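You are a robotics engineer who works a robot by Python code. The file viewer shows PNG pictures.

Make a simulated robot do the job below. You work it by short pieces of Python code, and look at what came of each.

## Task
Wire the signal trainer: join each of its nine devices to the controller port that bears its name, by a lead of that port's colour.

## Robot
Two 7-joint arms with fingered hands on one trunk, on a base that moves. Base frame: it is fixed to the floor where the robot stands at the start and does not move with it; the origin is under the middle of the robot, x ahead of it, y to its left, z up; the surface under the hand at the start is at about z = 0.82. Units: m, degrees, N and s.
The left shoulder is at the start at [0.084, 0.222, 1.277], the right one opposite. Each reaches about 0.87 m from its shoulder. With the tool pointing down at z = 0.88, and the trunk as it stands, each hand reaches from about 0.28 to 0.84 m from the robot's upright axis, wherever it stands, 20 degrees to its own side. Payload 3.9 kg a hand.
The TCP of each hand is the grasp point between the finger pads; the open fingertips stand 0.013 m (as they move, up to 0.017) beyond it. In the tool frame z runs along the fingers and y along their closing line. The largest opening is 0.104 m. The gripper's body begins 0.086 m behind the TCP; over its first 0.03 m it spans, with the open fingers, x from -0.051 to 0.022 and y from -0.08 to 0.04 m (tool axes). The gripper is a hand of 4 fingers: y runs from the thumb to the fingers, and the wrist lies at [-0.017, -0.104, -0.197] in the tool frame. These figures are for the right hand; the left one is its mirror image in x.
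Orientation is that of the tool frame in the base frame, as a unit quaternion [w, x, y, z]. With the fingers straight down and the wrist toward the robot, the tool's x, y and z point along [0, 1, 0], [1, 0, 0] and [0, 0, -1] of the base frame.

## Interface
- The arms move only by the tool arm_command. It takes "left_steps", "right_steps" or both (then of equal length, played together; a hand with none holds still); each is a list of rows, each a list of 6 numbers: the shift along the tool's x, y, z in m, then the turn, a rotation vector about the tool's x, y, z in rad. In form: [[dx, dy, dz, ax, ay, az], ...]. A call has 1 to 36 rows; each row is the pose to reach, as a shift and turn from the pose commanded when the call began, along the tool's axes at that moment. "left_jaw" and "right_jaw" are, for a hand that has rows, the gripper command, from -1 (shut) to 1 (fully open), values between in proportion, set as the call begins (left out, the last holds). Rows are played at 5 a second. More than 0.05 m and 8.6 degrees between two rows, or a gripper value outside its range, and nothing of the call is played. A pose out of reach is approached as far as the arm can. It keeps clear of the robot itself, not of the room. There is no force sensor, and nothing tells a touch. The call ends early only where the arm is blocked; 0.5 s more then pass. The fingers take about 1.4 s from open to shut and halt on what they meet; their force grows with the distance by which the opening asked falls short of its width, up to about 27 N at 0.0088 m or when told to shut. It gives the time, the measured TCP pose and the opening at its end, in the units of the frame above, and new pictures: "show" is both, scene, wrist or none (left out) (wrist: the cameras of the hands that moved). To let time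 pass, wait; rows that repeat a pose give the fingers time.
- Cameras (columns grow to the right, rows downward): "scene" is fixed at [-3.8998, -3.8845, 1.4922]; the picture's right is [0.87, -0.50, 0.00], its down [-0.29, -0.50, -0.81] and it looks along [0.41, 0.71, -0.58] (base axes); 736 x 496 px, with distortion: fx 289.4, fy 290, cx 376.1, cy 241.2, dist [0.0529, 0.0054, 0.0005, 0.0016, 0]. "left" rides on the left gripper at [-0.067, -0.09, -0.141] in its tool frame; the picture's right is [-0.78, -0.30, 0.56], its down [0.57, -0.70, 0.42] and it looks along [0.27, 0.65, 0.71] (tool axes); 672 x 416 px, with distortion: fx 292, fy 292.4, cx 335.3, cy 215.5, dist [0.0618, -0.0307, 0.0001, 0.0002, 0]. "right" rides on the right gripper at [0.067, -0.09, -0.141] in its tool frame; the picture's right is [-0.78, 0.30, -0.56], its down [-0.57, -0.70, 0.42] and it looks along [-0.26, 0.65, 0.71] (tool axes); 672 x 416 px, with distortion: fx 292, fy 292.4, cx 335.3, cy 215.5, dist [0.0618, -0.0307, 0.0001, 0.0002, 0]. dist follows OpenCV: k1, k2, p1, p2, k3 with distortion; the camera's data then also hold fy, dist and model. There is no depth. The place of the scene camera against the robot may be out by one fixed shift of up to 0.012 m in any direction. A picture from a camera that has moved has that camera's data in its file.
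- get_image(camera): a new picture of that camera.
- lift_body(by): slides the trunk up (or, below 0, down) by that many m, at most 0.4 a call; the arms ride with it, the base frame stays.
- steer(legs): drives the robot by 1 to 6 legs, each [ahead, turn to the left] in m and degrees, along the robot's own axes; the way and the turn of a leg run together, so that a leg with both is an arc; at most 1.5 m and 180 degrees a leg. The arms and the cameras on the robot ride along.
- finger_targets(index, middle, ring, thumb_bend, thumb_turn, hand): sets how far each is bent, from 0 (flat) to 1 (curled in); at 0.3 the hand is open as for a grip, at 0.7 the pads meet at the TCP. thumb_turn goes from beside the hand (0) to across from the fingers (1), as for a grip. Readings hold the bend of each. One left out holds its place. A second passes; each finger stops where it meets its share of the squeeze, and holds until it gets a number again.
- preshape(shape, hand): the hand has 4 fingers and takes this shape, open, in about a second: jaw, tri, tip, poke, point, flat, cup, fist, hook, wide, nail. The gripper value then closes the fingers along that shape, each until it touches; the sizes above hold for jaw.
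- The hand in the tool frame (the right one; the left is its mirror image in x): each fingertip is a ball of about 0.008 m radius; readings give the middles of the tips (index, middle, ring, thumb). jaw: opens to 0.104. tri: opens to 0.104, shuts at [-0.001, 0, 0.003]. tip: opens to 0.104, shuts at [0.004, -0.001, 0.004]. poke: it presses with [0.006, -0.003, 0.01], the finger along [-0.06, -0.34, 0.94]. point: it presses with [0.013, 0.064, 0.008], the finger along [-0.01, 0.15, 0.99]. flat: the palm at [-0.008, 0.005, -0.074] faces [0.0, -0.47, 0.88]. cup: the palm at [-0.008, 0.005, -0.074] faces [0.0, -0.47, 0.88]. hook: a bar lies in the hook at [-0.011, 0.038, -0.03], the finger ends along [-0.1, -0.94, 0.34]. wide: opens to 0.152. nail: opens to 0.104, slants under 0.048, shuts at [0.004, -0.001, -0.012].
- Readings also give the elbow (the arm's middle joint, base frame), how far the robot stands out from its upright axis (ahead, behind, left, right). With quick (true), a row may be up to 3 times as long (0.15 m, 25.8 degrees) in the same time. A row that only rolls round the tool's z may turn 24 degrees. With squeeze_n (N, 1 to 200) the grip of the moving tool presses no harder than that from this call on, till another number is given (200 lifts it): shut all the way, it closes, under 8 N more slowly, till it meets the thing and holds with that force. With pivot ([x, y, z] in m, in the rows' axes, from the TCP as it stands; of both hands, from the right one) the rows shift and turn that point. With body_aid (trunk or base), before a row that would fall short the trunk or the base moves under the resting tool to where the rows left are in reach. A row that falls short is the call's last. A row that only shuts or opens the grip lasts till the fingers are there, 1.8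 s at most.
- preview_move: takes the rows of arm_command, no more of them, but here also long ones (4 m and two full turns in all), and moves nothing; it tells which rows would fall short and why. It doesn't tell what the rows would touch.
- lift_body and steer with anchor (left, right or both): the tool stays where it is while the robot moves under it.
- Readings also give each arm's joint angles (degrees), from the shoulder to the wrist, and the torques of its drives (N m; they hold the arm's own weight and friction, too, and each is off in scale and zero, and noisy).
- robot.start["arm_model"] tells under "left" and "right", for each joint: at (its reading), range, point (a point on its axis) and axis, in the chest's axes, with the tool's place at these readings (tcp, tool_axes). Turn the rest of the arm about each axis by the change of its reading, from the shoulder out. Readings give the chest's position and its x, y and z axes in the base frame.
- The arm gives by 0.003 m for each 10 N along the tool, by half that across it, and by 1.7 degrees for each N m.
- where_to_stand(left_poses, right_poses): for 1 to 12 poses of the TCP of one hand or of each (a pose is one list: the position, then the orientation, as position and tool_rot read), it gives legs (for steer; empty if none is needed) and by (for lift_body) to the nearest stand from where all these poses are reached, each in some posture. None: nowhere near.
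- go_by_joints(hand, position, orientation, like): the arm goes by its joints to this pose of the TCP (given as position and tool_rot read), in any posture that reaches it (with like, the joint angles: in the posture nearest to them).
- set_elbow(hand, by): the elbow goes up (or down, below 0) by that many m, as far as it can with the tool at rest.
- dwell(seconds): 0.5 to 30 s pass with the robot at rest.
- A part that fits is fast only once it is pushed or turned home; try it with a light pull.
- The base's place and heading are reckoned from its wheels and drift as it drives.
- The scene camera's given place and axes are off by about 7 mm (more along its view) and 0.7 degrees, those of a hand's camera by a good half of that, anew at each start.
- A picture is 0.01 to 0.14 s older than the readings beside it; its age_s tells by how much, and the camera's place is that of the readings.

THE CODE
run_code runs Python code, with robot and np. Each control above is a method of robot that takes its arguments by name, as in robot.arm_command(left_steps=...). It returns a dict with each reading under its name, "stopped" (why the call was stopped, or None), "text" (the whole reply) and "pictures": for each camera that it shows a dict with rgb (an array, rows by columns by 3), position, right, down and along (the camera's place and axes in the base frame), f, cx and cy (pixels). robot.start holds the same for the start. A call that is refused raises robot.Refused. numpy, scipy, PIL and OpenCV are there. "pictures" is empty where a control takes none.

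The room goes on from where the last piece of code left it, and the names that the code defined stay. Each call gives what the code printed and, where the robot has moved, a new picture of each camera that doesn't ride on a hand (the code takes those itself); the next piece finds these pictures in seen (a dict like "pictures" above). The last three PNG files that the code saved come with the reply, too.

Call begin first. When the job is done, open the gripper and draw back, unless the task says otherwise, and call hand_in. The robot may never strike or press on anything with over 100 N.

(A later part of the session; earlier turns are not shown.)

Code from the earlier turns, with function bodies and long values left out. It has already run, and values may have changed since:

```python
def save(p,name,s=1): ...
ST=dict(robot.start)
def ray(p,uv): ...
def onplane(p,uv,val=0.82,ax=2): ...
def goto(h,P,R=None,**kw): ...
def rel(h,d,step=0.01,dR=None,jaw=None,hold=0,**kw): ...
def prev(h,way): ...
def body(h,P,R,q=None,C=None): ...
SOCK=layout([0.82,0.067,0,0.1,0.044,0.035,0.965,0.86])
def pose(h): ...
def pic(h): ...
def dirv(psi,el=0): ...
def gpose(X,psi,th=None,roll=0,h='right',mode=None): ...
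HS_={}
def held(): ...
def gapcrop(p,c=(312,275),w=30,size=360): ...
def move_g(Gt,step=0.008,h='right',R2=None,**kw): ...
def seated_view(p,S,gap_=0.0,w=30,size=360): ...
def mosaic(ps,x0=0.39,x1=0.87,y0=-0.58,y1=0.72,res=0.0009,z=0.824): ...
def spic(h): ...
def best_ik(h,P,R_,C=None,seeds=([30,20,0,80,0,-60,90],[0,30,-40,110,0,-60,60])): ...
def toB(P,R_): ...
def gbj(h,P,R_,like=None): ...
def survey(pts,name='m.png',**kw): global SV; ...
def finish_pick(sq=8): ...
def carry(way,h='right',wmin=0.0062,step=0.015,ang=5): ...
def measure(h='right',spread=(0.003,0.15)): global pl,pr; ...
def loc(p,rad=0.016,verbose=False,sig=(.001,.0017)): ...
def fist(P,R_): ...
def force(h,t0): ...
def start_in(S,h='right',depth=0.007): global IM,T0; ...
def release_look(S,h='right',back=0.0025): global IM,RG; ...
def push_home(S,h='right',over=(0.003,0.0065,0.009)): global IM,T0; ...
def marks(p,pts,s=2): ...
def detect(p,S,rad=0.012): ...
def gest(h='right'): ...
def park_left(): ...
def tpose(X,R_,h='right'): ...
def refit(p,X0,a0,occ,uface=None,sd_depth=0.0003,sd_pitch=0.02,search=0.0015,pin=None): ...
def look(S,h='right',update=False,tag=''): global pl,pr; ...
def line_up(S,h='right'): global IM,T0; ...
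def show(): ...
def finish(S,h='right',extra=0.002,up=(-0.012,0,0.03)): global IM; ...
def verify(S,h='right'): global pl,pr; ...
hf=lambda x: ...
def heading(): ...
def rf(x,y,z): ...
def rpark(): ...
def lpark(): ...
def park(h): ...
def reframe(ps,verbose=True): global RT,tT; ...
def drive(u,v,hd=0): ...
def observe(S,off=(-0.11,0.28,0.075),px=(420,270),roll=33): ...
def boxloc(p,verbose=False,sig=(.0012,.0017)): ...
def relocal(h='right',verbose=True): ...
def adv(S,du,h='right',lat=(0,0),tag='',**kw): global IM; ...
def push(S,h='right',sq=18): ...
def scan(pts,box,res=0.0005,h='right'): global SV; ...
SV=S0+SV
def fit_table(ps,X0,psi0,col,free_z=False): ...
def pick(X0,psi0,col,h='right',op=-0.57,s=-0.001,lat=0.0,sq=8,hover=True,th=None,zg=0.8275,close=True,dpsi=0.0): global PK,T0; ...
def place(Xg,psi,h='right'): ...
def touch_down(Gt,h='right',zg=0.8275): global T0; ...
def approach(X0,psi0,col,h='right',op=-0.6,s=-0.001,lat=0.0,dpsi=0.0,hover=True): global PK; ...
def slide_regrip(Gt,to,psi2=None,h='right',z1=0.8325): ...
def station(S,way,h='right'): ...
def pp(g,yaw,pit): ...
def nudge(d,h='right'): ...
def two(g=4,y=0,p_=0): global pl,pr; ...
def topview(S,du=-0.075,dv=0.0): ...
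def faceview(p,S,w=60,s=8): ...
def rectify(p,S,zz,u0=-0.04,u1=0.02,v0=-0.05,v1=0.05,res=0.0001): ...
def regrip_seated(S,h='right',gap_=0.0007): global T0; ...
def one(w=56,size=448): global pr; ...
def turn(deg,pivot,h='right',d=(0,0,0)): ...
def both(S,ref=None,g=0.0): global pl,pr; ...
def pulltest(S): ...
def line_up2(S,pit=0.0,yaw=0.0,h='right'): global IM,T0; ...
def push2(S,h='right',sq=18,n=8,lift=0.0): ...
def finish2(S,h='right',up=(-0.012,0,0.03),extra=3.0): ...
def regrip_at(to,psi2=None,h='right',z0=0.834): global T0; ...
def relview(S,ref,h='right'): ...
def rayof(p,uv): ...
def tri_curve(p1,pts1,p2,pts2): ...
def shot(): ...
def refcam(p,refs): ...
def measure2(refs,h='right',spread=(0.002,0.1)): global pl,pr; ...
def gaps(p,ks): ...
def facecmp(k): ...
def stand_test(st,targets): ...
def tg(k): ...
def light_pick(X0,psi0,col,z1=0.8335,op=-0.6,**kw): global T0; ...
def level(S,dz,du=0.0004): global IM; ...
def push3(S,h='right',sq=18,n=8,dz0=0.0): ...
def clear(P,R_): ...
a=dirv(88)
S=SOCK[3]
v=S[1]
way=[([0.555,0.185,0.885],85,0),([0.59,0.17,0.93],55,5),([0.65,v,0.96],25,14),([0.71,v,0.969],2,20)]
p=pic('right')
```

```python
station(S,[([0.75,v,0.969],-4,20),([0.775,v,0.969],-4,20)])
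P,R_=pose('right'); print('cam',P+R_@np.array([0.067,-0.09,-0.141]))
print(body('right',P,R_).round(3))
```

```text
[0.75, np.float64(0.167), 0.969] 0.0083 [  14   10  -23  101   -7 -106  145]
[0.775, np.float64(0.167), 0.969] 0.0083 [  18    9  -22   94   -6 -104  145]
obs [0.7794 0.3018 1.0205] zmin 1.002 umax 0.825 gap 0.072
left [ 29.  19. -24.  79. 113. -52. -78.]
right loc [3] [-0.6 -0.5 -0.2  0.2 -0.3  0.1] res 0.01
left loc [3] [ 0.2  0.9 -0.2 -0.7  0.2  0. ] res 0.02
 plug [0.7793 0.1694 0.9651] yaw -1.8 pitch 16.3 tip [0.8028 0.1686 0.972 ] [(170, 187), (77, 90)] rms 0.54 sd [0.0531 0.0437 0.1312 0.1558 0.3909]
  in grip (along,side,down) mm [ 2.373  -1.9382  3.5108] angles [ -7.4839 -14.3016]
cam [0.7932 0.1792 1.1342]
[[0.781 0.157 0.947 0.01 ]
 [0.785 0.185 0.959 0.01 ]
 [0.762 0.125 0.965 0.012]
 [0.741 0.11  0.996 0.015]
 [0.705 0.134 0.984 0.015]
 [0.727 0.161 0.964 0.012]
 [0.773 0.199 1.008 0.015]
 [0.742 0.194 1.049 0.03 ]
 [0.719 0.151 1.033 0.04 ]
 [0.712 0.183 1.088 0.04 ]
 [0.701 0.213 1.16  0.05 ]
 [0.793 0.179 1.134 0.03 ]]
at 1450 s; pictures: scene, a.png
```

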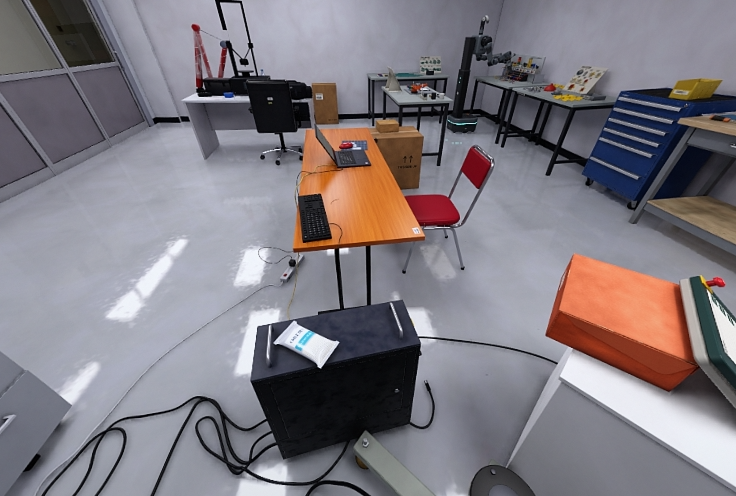

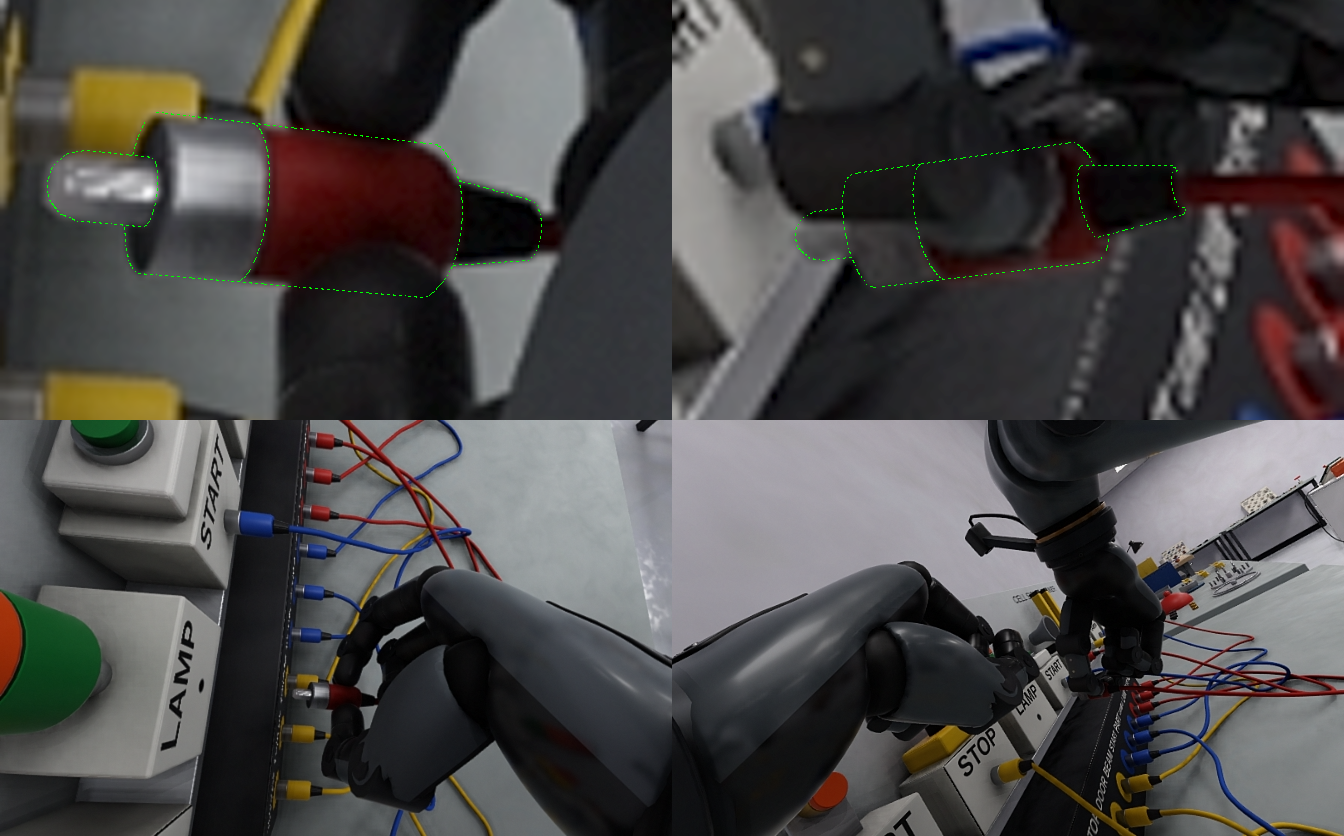

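```python
pr=pic('right'); pl=pic('left'); save(pr,'a.png',2); save(pl,'b.png',2)
print(pr['position'],pl['position'])
```

```text
[0.7946 0.1741 1.1298] [0.6761 0.4443 1.0425]
at 1450 s; pictures: a.png, b.png
```

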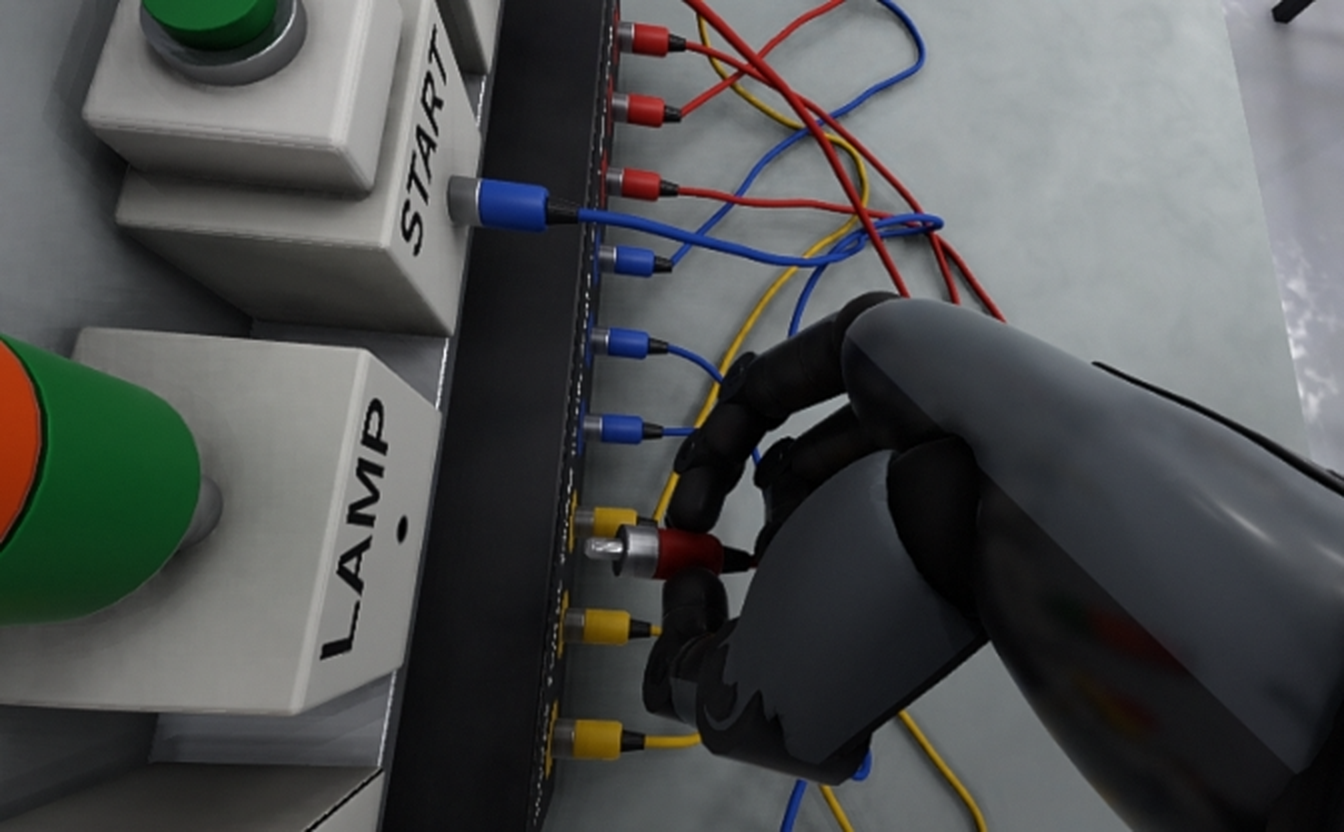

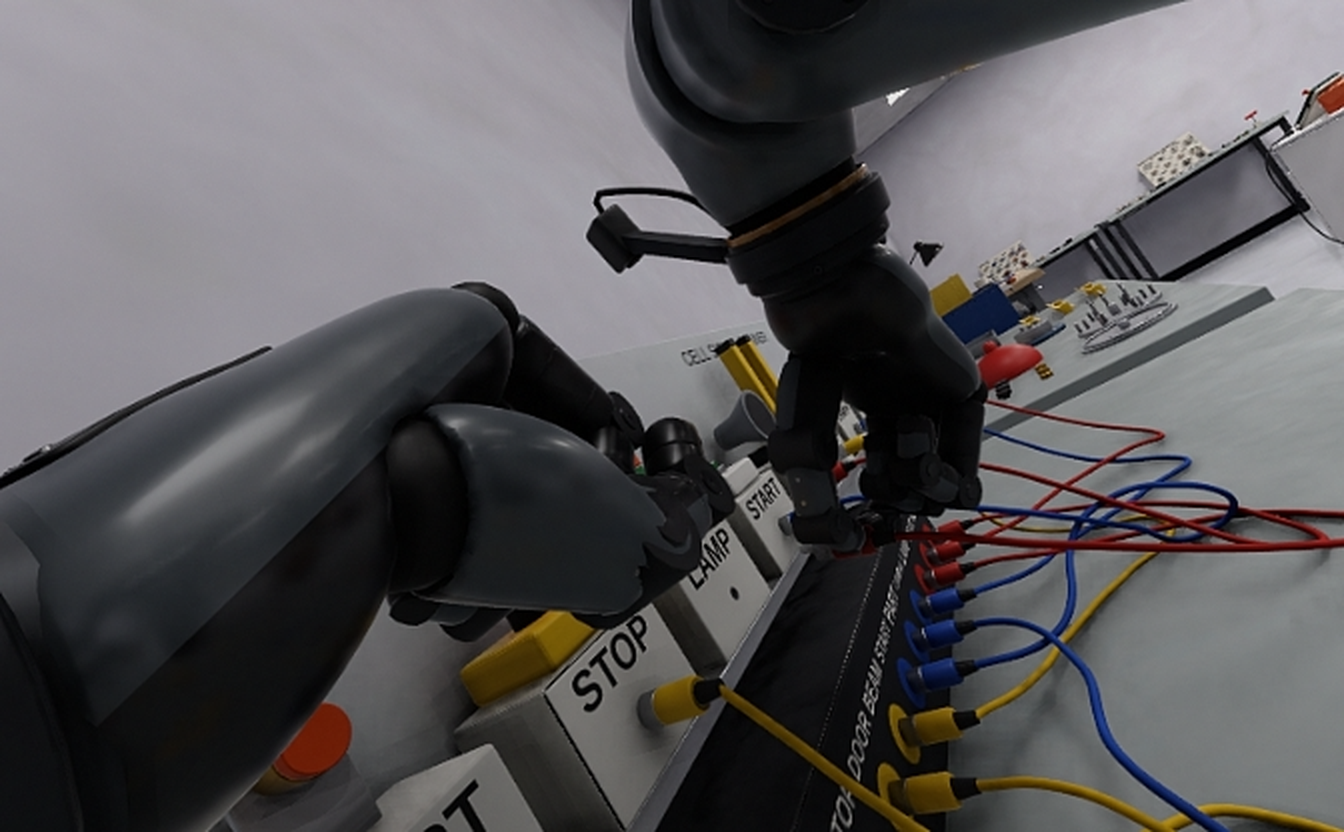

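```python
a1=onplane(pr,np.array([362,350])/2,0.855,0); a2=onplane(pr,np.array([300,712])/2,0.855,0); print(a1,a2)
zt=(a1[2]+a2[2])/2; print('back corner',onplane(pr,np.array([80,328])/2,zt))
print('pole front',onplane(pr,np.array([222,510])/2,zt))
for uv in [(150,385),(40,620),(200,480),(42,430)]:
    o,d=ray(pr,np.array(uv)/2); c=np.array([0.89,0.167]); n=np.array([-d[1],d[0]])/np.hypot(d[0],d[1]); print(uv,'perp dist',abs((c-o[:2])@n), 'at u .872',onplane(pr,np.array(uv)/2,0.872,0))
for uv in [(586,237),(620,272),(640,255),(617,203)]:
    print(uv,onplane(pl,np.array(uv)/2,0.174,1))
```

```text
[0.855  0.1307 1.0026] [0.855  0.2041 0.9993]
back corner [0.9131 0.1302 1.001 ]
pole front [0.8767 0.1666 1.001 ]
(150, 385) perp dist 0.022285285263122977 at u .872 [0.872  0.1494 1.0318]
(40, 620) perp dist 0.019997358566233202 at u .872 [0.872  0.1847 1.0392]
(200, 480) perp dist 0.007315303561604246 at u .872 [0.872  0.1623 1.0159]
(42, 430) perp dist 0.00983297504053162 at u .872 [0.872  0.1602 1.0466]
(586, 237) [0.8089 0.174  1.1676]
(620, 272) [0.8034 0.174  1.1416]
(640, 255) [0.789 0.174 1.141]
(617, 203) [0.7842 0.174  1.1685]
at 1450 s; pictures: none, as the robot has not moved
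```

```python
line_up2(S,13.5,-1)
X,a=held(); e=(S-X-a*0.0245)[1:]; HS_['cmd']=X[0]
X,a,F=adv(S,S[0]-0.0275+0.003-X[0],lat=np.clip(e*0.5,-.0007,.0007)); X,a,F=adv(S,0.003)
show()
```

```text
pre lm [] slip [ 0.1 -0.  -0. ] yaw -0.6 pitch 13.4 tipc-sock [-5.8 -0.6 -1. ] gap 11.6 w 0.0072 q 0.97
pre lm [] slip [-0. -0.  0.] yaw -0.8 pitch 13.5 tipc-sock [-6.8  0.8  0.4] gap 12.6 w 0.0072 q 0.95
pre lm [] slip [-0.  0.  0.] yaw -1.0 pitch 13.4 tipc-sock [-8.1  0.9  0.1] gap 13.9 w 0.0072 q 0.95
 cmd 3.0 F [0.  0.3 0.1] lm [] slip [-0. -0.  0.] yaw -1.1 pitch 13.4 tipc-sock [-2.1 -0.8 -0.6] gap 8.0 w 0.0072 q 0.96
 cmd 6.0 F [2.1 0.3 1.1] lm [] slip [-0.7  0.2  0.1] yaw 0.4 pitch 13.3 tipc-sock [-1.2 -0.3 -1.2] gap 7.1 w 0.0072 q 0.95
at 1457 s; pictures: scene, a.png
```

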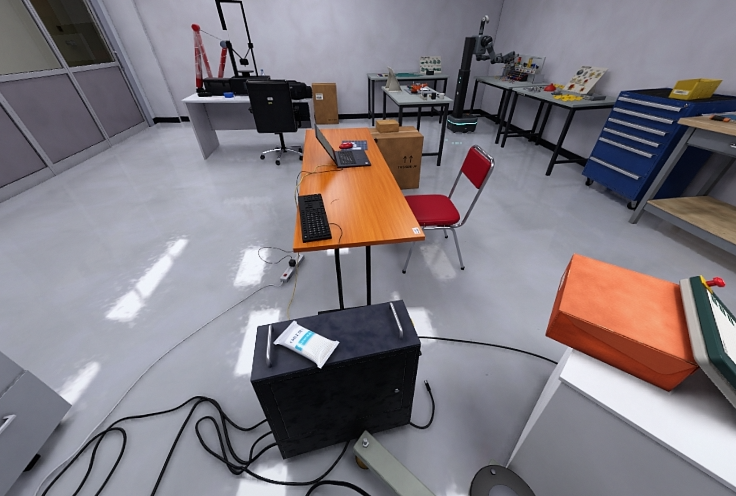

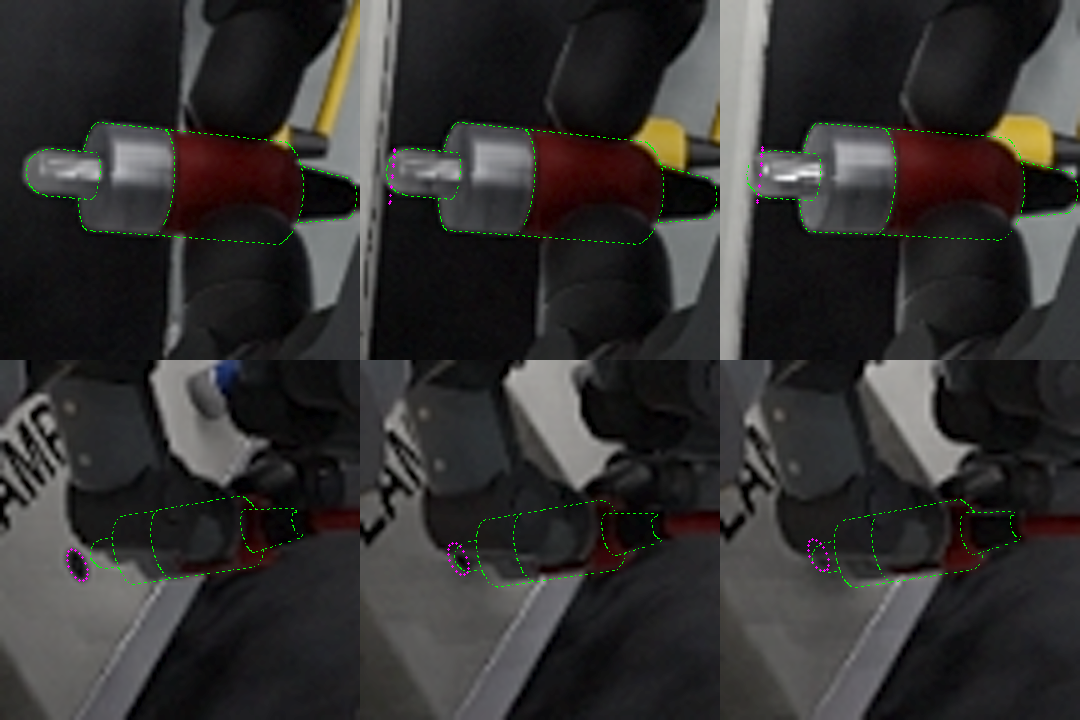

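```python
X,a,F=adv(S,0.001)
level(S,0.0028); level(S,0.0028); show(); print(held(),ST['right_width'])
```

```text
cmd 7.0 F [2.1 0.3 0.7] lm [] slip [-0.3  0.2  0. ] yaw 0.7 pitch 13.3 tipc-sock [-1.1 -0.3 -1.1] gap 6.9 w 0.0066 q 0.94
level F [1.4 0.6 1.8] lm [] slip [-0.  -0.1  0. ] yaw 0.1 pitch 9.2 tipc-sock [-1.  -0.2  0. ] gap 6.9 w 0.0065 q 0.95
level F [2.3 0.4 2.6] lm [] slip [-0.5 -0.1  0.1] yaw 0.4 pitch 2.5 tipc-sock [-0.9 -0.3  0.6] gap 6.9 w 0.0065 q 0.93
(array([0.8296, 0.1666, 0.9645]), array([0.999 , 0.0072, 0.0435])) 0.0065
at 1459 s; pictures: scene, a.png
```

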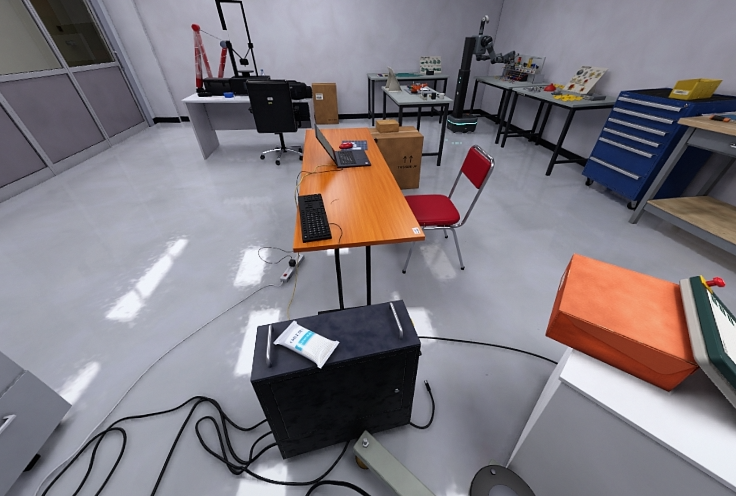

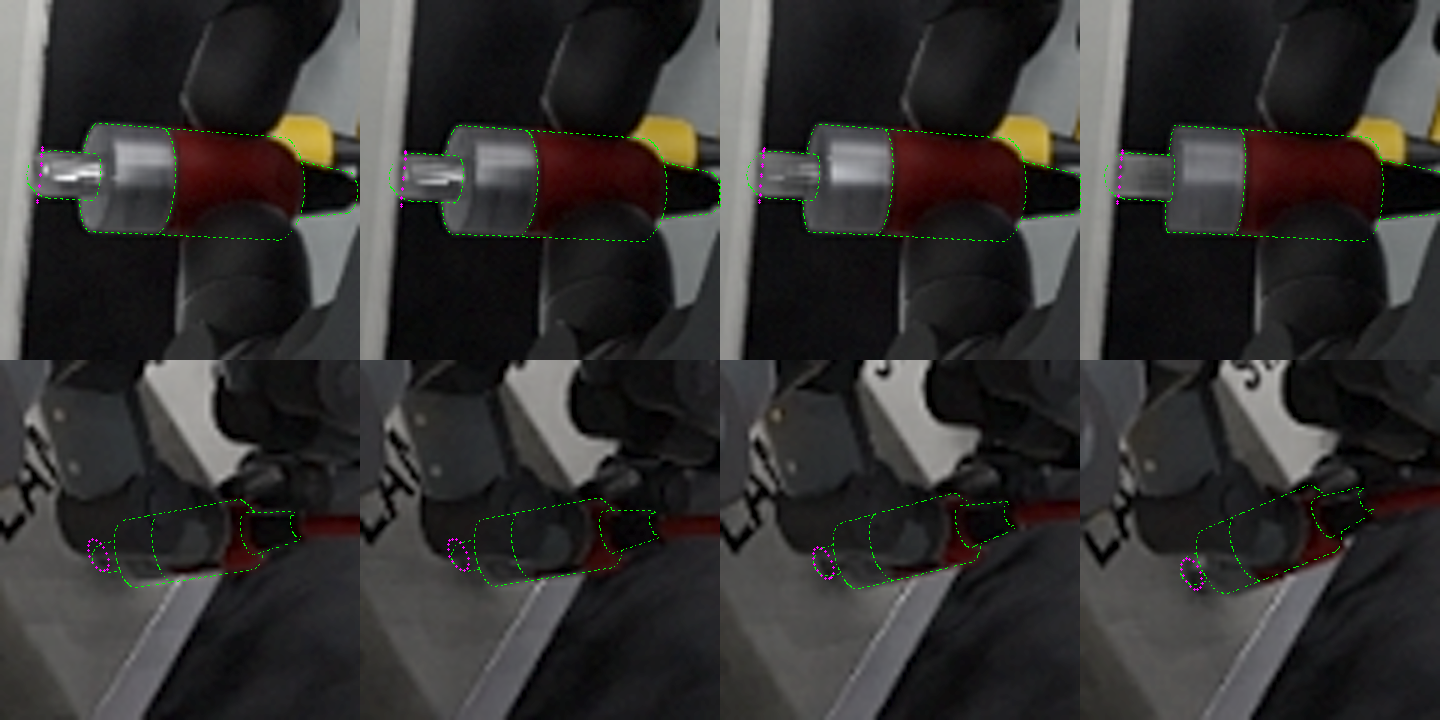

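```python
ok=push3(S,dz0=0.0009); print(ok)
```

```text
cmd 10.2 F [4.9 1.6 2.5] lm [] slip [-0.6 -0.3  0.1] yaw -0.2 pitch 2.4 tipc-sock [-0.1 -0.2  1. ] gap 6.1 w 0.0049 q 0.97
      gap by reading 6.0
 cmd 12.6 F [7.2 2.6 3.1] lm [] slip [-0.3 -0.   0.1] yaw -0.6 pitch 2.4 tipc-sock [ 1.  -0.2  1.1] gap 5.0 w 0.0049 q 0.95
      gap by reading 4.9
 cmd 15.0 F [9.4 1.9 2.6] lm [] slip [-0.6 -0.   0.1] yaw 0.7 pitch 2.3 tipc-sock [ 1.9 -0.3  1.3] gap 4.1 w 0.0048 q 0.93
      gap by reading 3.0
 cmd 17.4 F [11.2  2.4  2.7] lm [] slip [-0.5 -0.   0.1] yaw 1.3 pitch 2.3 tipc-sock [ 2.5 -0.2  1.7] gap 3.5 w 0.0048 q 0.89
      gap by reading 2.9
 cmd 19.8 F [9.2 2.6 2. ] lm [] slip [ 0. -0. -0.] yaw -0.5 pitch 2.4 tipc-sock [ 5.3 -0.2  1.4] gap 0.7 w 0.0049 q 0.87
      gap by reading -0.2
True
at 1463 s; pictures: scene, a.png
```

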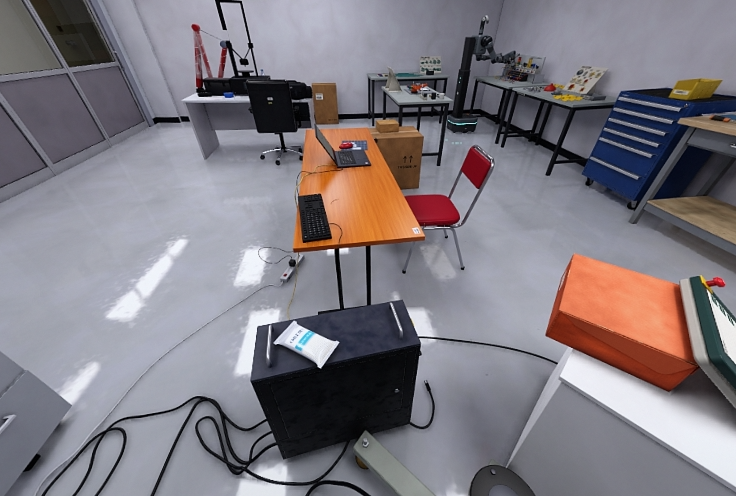

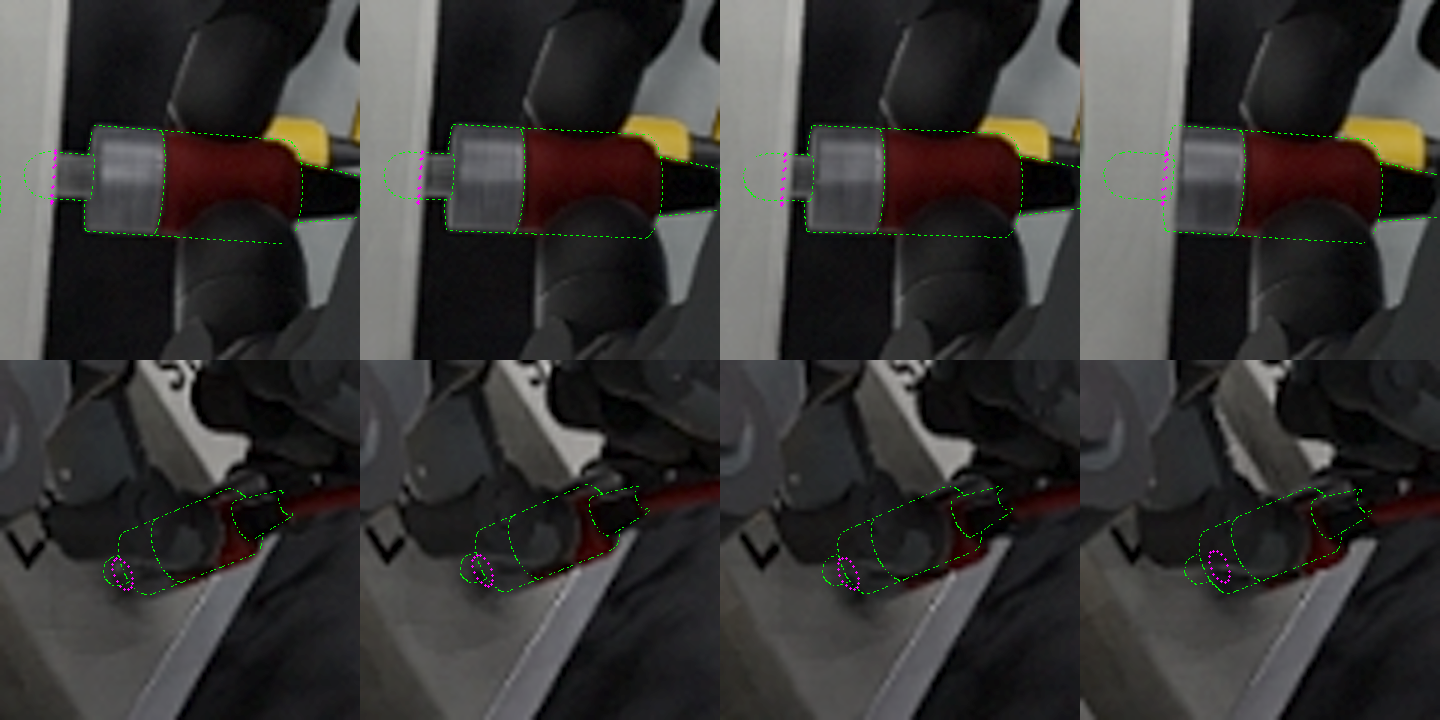

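```python
nudge([1.5,0,0]); pl=pic('left'); save(pl,'c.png',2)
finish(S,extra=0.0015,up=(-0.02,0,0.02))
```

```text
F [9.3 1.7 2.4] w 0.0049
final F [11.2  0.9  1.5]
unloaded F [3.9 1.  2.1]
right loc NONE
left loc NONE
VERIFY gap -1.7 mm, lateral [0.6 0.2] q 0.99
at 1468 s; pictures: scene, c.png, b.png
```

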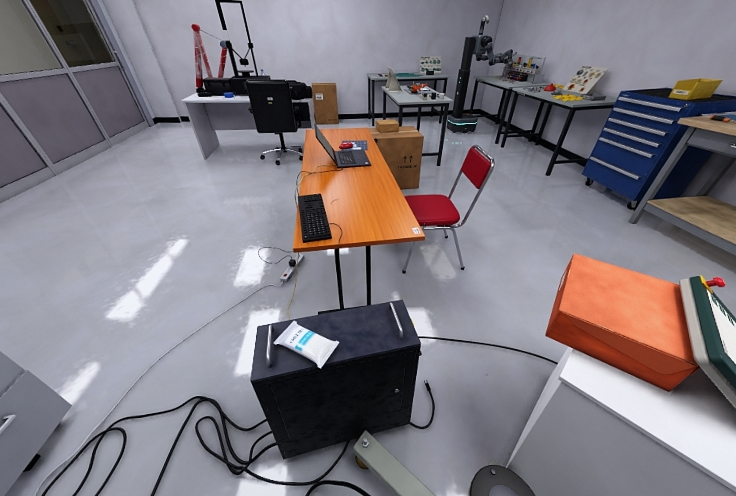

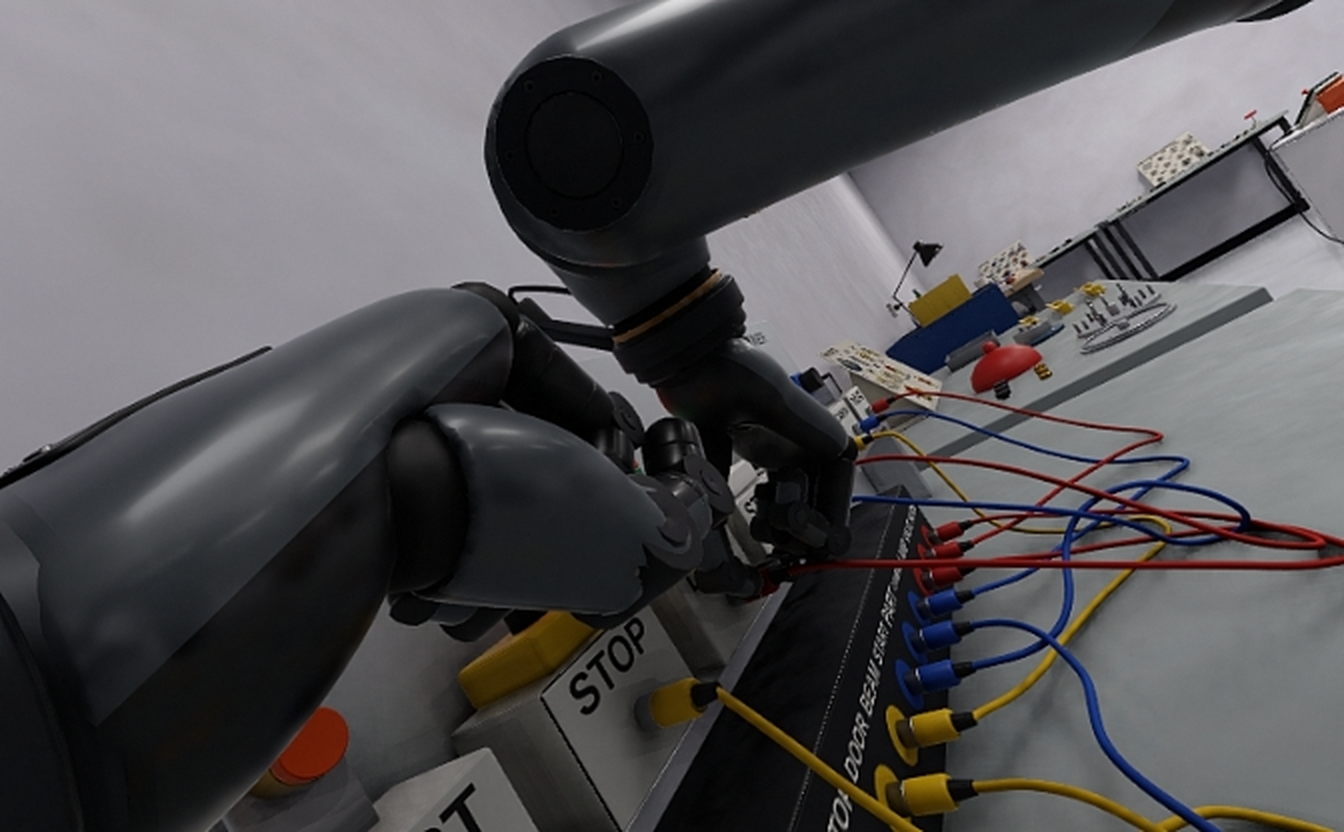

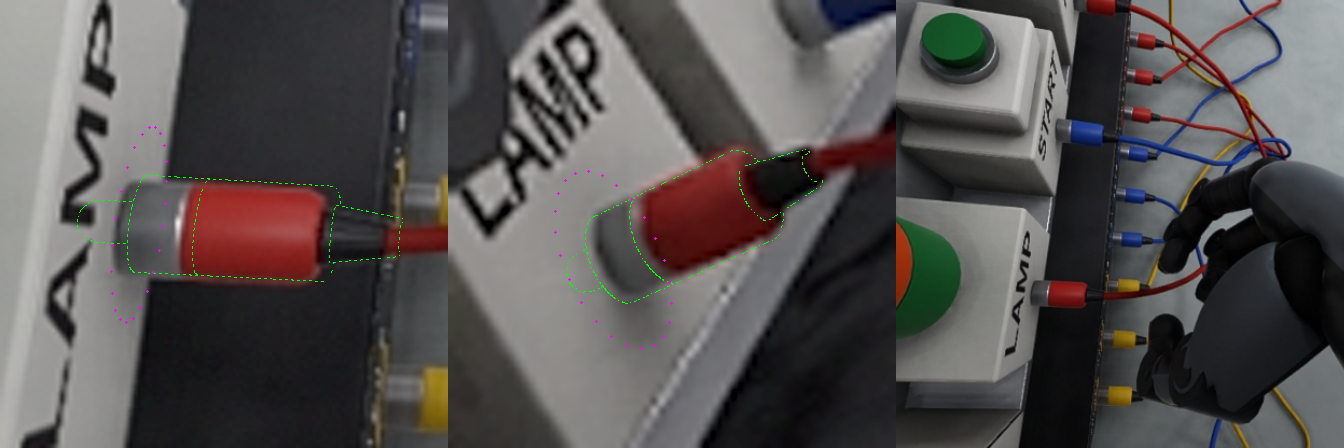

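```python
facecmp(3)
pr=pic('right'); gaps(pr,[2,3,4,9,10,11,12,13,14,15,16,17]); save(pr,'b.png',2)
```

```text
lm 0 [1.  0.4 0.2] yaw 0.5 0.988950276243094
3 gap -1.0 front lat [0.4 0.2] yaw 0.4 q 0.98
4 gap -0.7 front lat [ 0.6 -0.2] yaw -0.1 q 0.97
9 gap -0.5 front lat [0. 0.] yaw -0.9 q 0.80
10 gap -0.4 front lat [0.5 0. ] yaw -0.7 q 0.86
11 gap -0.1 front lat [ 2.3 -0.2] yaw 3.2 q 0.84
12 gap -0.6 front lat [-0.  0.] yaw 0.0 q 0.93
13 gap -0.7 front lat [ 0.2 -0.1] yaw -1.8 q 0.93
14 gap -0.2 front lat [-0.9  0.5] yaw -3.6 q 0.99
15 gap -0.1 front lat [ 0.3 -0.2] yaw -1.6 q 0.99
16 gap -0.2 front lat [ 0.2 -0.1] yaw -1.4 q 0.98
17 gap -0.3 front lat [ 0.2 -0.2] yaw -0.5 q 0.97
at 1469 s; pictures: scene, a.png, b.png
```

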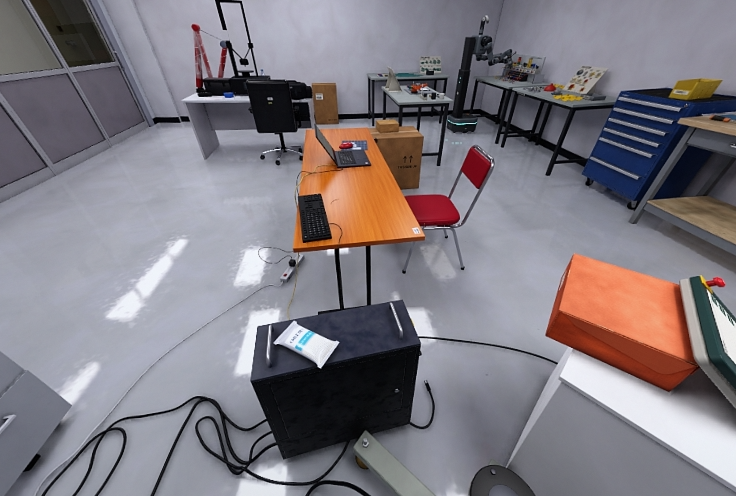

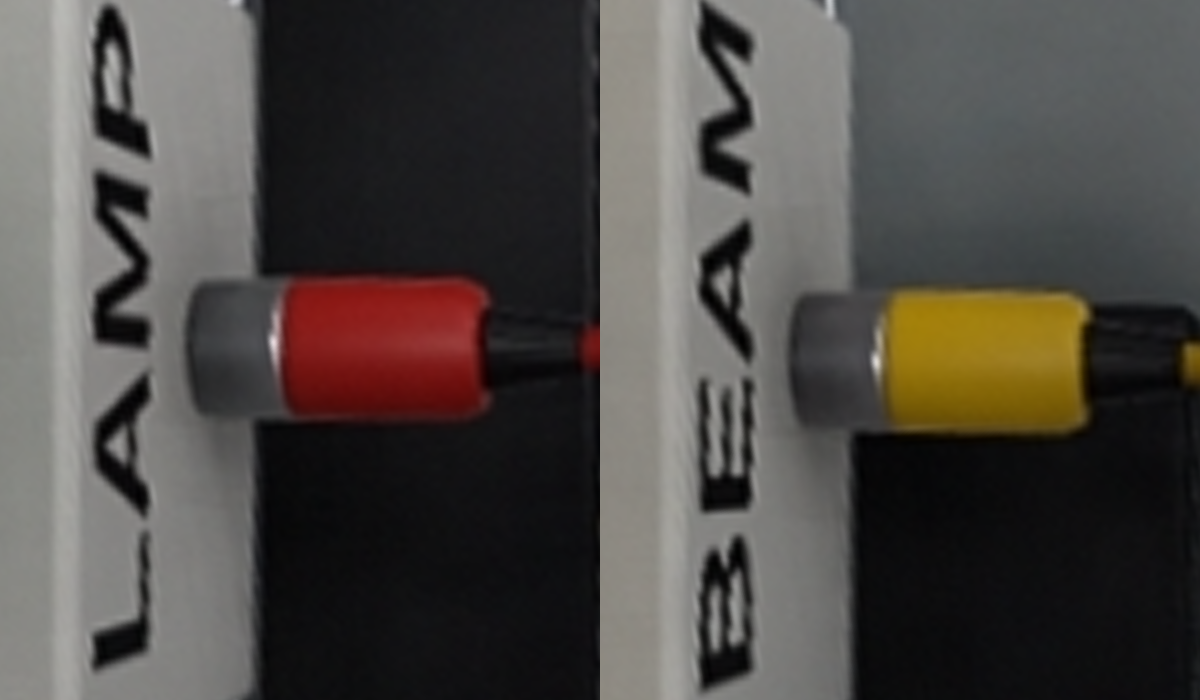

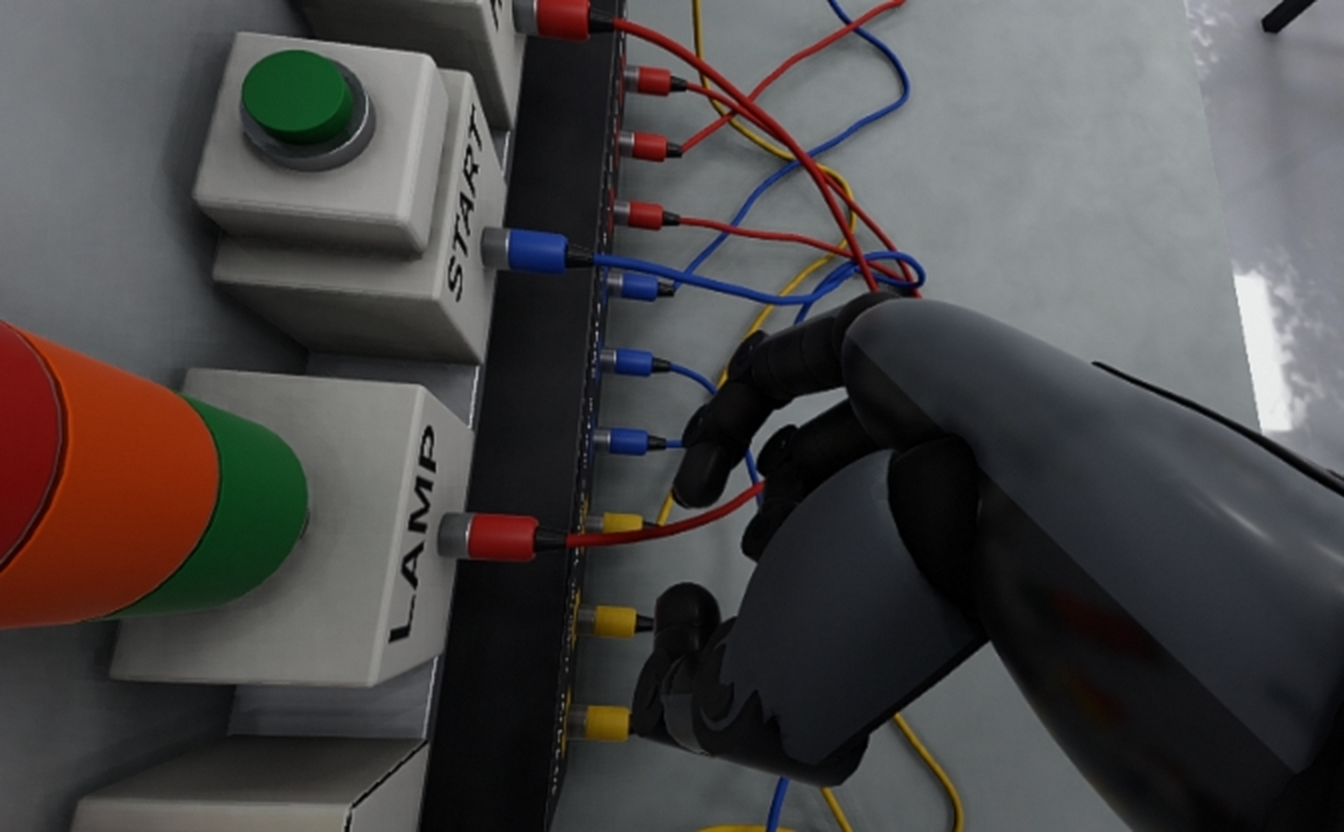

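```python
rel('right',[-0.07,0,0.05],step=0.03); park('left')
views=[([0.56,0.20,1.04],60,10),([0.52,0.0,1.05],70,10)]
for w in views: print(prev('right',[gpose(w[0],w[1],w[2],0)])[:80])
OV=[]
for w in views:
    goto('right',*gpose(w[0],w[1],w[2],0),step=0.04,ang=8); OV.append(pic('right'))
save(OV[0],'a.png',2); save(OV[1],'b.png',2); save(pic('left'),'c.png',2)
```

```text
every row is in reach
right fingertips at the last pose, as now bent (base frame
right hand would fall short: row 3 (row 3: the arm would meet the robot's body; 
off target (np.float64(0.16898501938079546), np.float64(8.302513582785261)) [0.5544 0.163  1.029 ] [-22.7, 12.7, -35.4, 143.7, -33.0, -97.8, 67.6] time: 1478.2
left_position: [0.8379, 0.3869, 1.0489]
left_tool_rot: [0.075, 0.812, 0.568, -0.109]
left_width: 0.0002
left_shape: fist
left_bend: [0.99, 1.0, 1.0, 0.84, 0.84]
left_fingertips: [[-0.0084, -0.0048, -0.0559], [0.011, -0.0062, -0.0557], [0.0298, -0.0105, -0.0618], [-0.0213, 0.0164, -0.017
Traceback (most recent call last):
  File "code226", line 7, in <module>
    goto('right',*gpose(w[0],w[1],w[2],0),step=0.04,ang=8); OV.append(pic('right'))
    ~~~~^^^^^^^^^^^^^^^^^^^^^^^^^^^^^^^^^^^^^^^^^^^^^^^^^^
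  File "code7", line 28, in goto
    def goto(h,P,R=None,**kw): return path(h,[(P,pose(h)[1] if R is None else R)],**kw)
                                      ~~~~^^^^^^^^^^^^^^^^^^^^^^^^^^^^^^^^^^^^^^^^^^^^^
  File "code7", line 26, in path
    if e[0]>tol or e[1]>3: print('off target',e,pose(h)[0],ST[h+'_joint angles'],r['text'][:300]); raise Fail('off')
                                                                                                   ^^^^^^^^^^^^^^^^^
Fail: off
at 1478 s; pictures: scene
```

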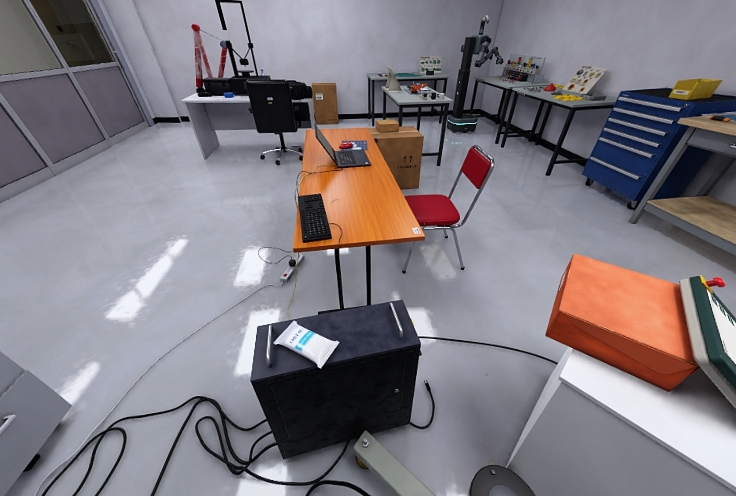

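```python
print({k:ST[k] for k in ST if 'elbow' in k or 'stop' in k or 'torq' in k or 'chest' in k})
print(ST.get('text','')[-900:])
save(OV[0],'a.png',2); save(pic('right'),'b.png',2); save(pic('left'),'c.png',2)
```

```text
{'stopped': None, 'left_joint torques': [4.31, 9.0, 8.73, 3.56, -0.95, 1.04, -0.06], 'left_elbow': [0.486, 0.7042, 1.221], 'right_joint torques': [3.02, -1.21, -0.17, 6.95, -1.25, 0.39, 0.07], 'right_elbow': [0.1779, 0.0157, 1.0621], 'chest position': [0.2925, 0.2554, 1.3341], 'chest axes': [[0.9396, -0.3424, -0.0003], [0.3424, 0.9396, -0.0001], [0.0004, 0.0, 1.0]], 'stopped in leg 3': "the robot was blocked (the scanner: something stands in the base's way); the commanded pose is now the measured one"}
 0.001], [-0.0004, -0.0599, 0.0011]]
left_joint angles: [41.6, 39.3, -21.6, 119.5, 35.7, -105.0, 45.9]
left_joint torques: [13.45, 5.07, 7.44, 2.96, -1.08, 0.8, -0.02]
left_elbow: [0.2874, 0.3706, 1.1313]
right_position: [0.4848, -0.2952, 1.2105]
right_tool_rot: [0.0, 0.707, 0.707, -0.001]
right_width: 0.1035
right_shape: jaw
right_bend: [0.3, 0.3, 0.3, 0.3, 0.98]
right_fingertips: [[0.012, 0.0591, 0.0029], [-0.0112, 0.0602, 0.0044], [-0.0357, 0.059, -0.0004], [-0.0002, -0.06, 0.0019]]
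right_joint angles: [25.9, 48.4, 8.7, 135.6, 52.4, -115.0, 36.1]
right_joint torques: [11.85, 7.33, 4.25, 1.7, -0.82, 0.65, 0.0]
right_elbow: [0.2106, -0.4313, 1.1197]
trunk travel left (down, up): [-0.725, 0.215]
robot x, y, heading: [0.0021, -0.0001, -0.1]
stands out: [0.66, 0.235, 0.447, 0.51]
chest position: [0.0003, 0.0007, 1.2723]
chest axes: [[1.0, 0.0, -0.0002], [0.0, 1.0, 0.0], [0.0002, 0.0, 1.0]]
at 1478 s; pictures: a.png, b.png, c.png
```

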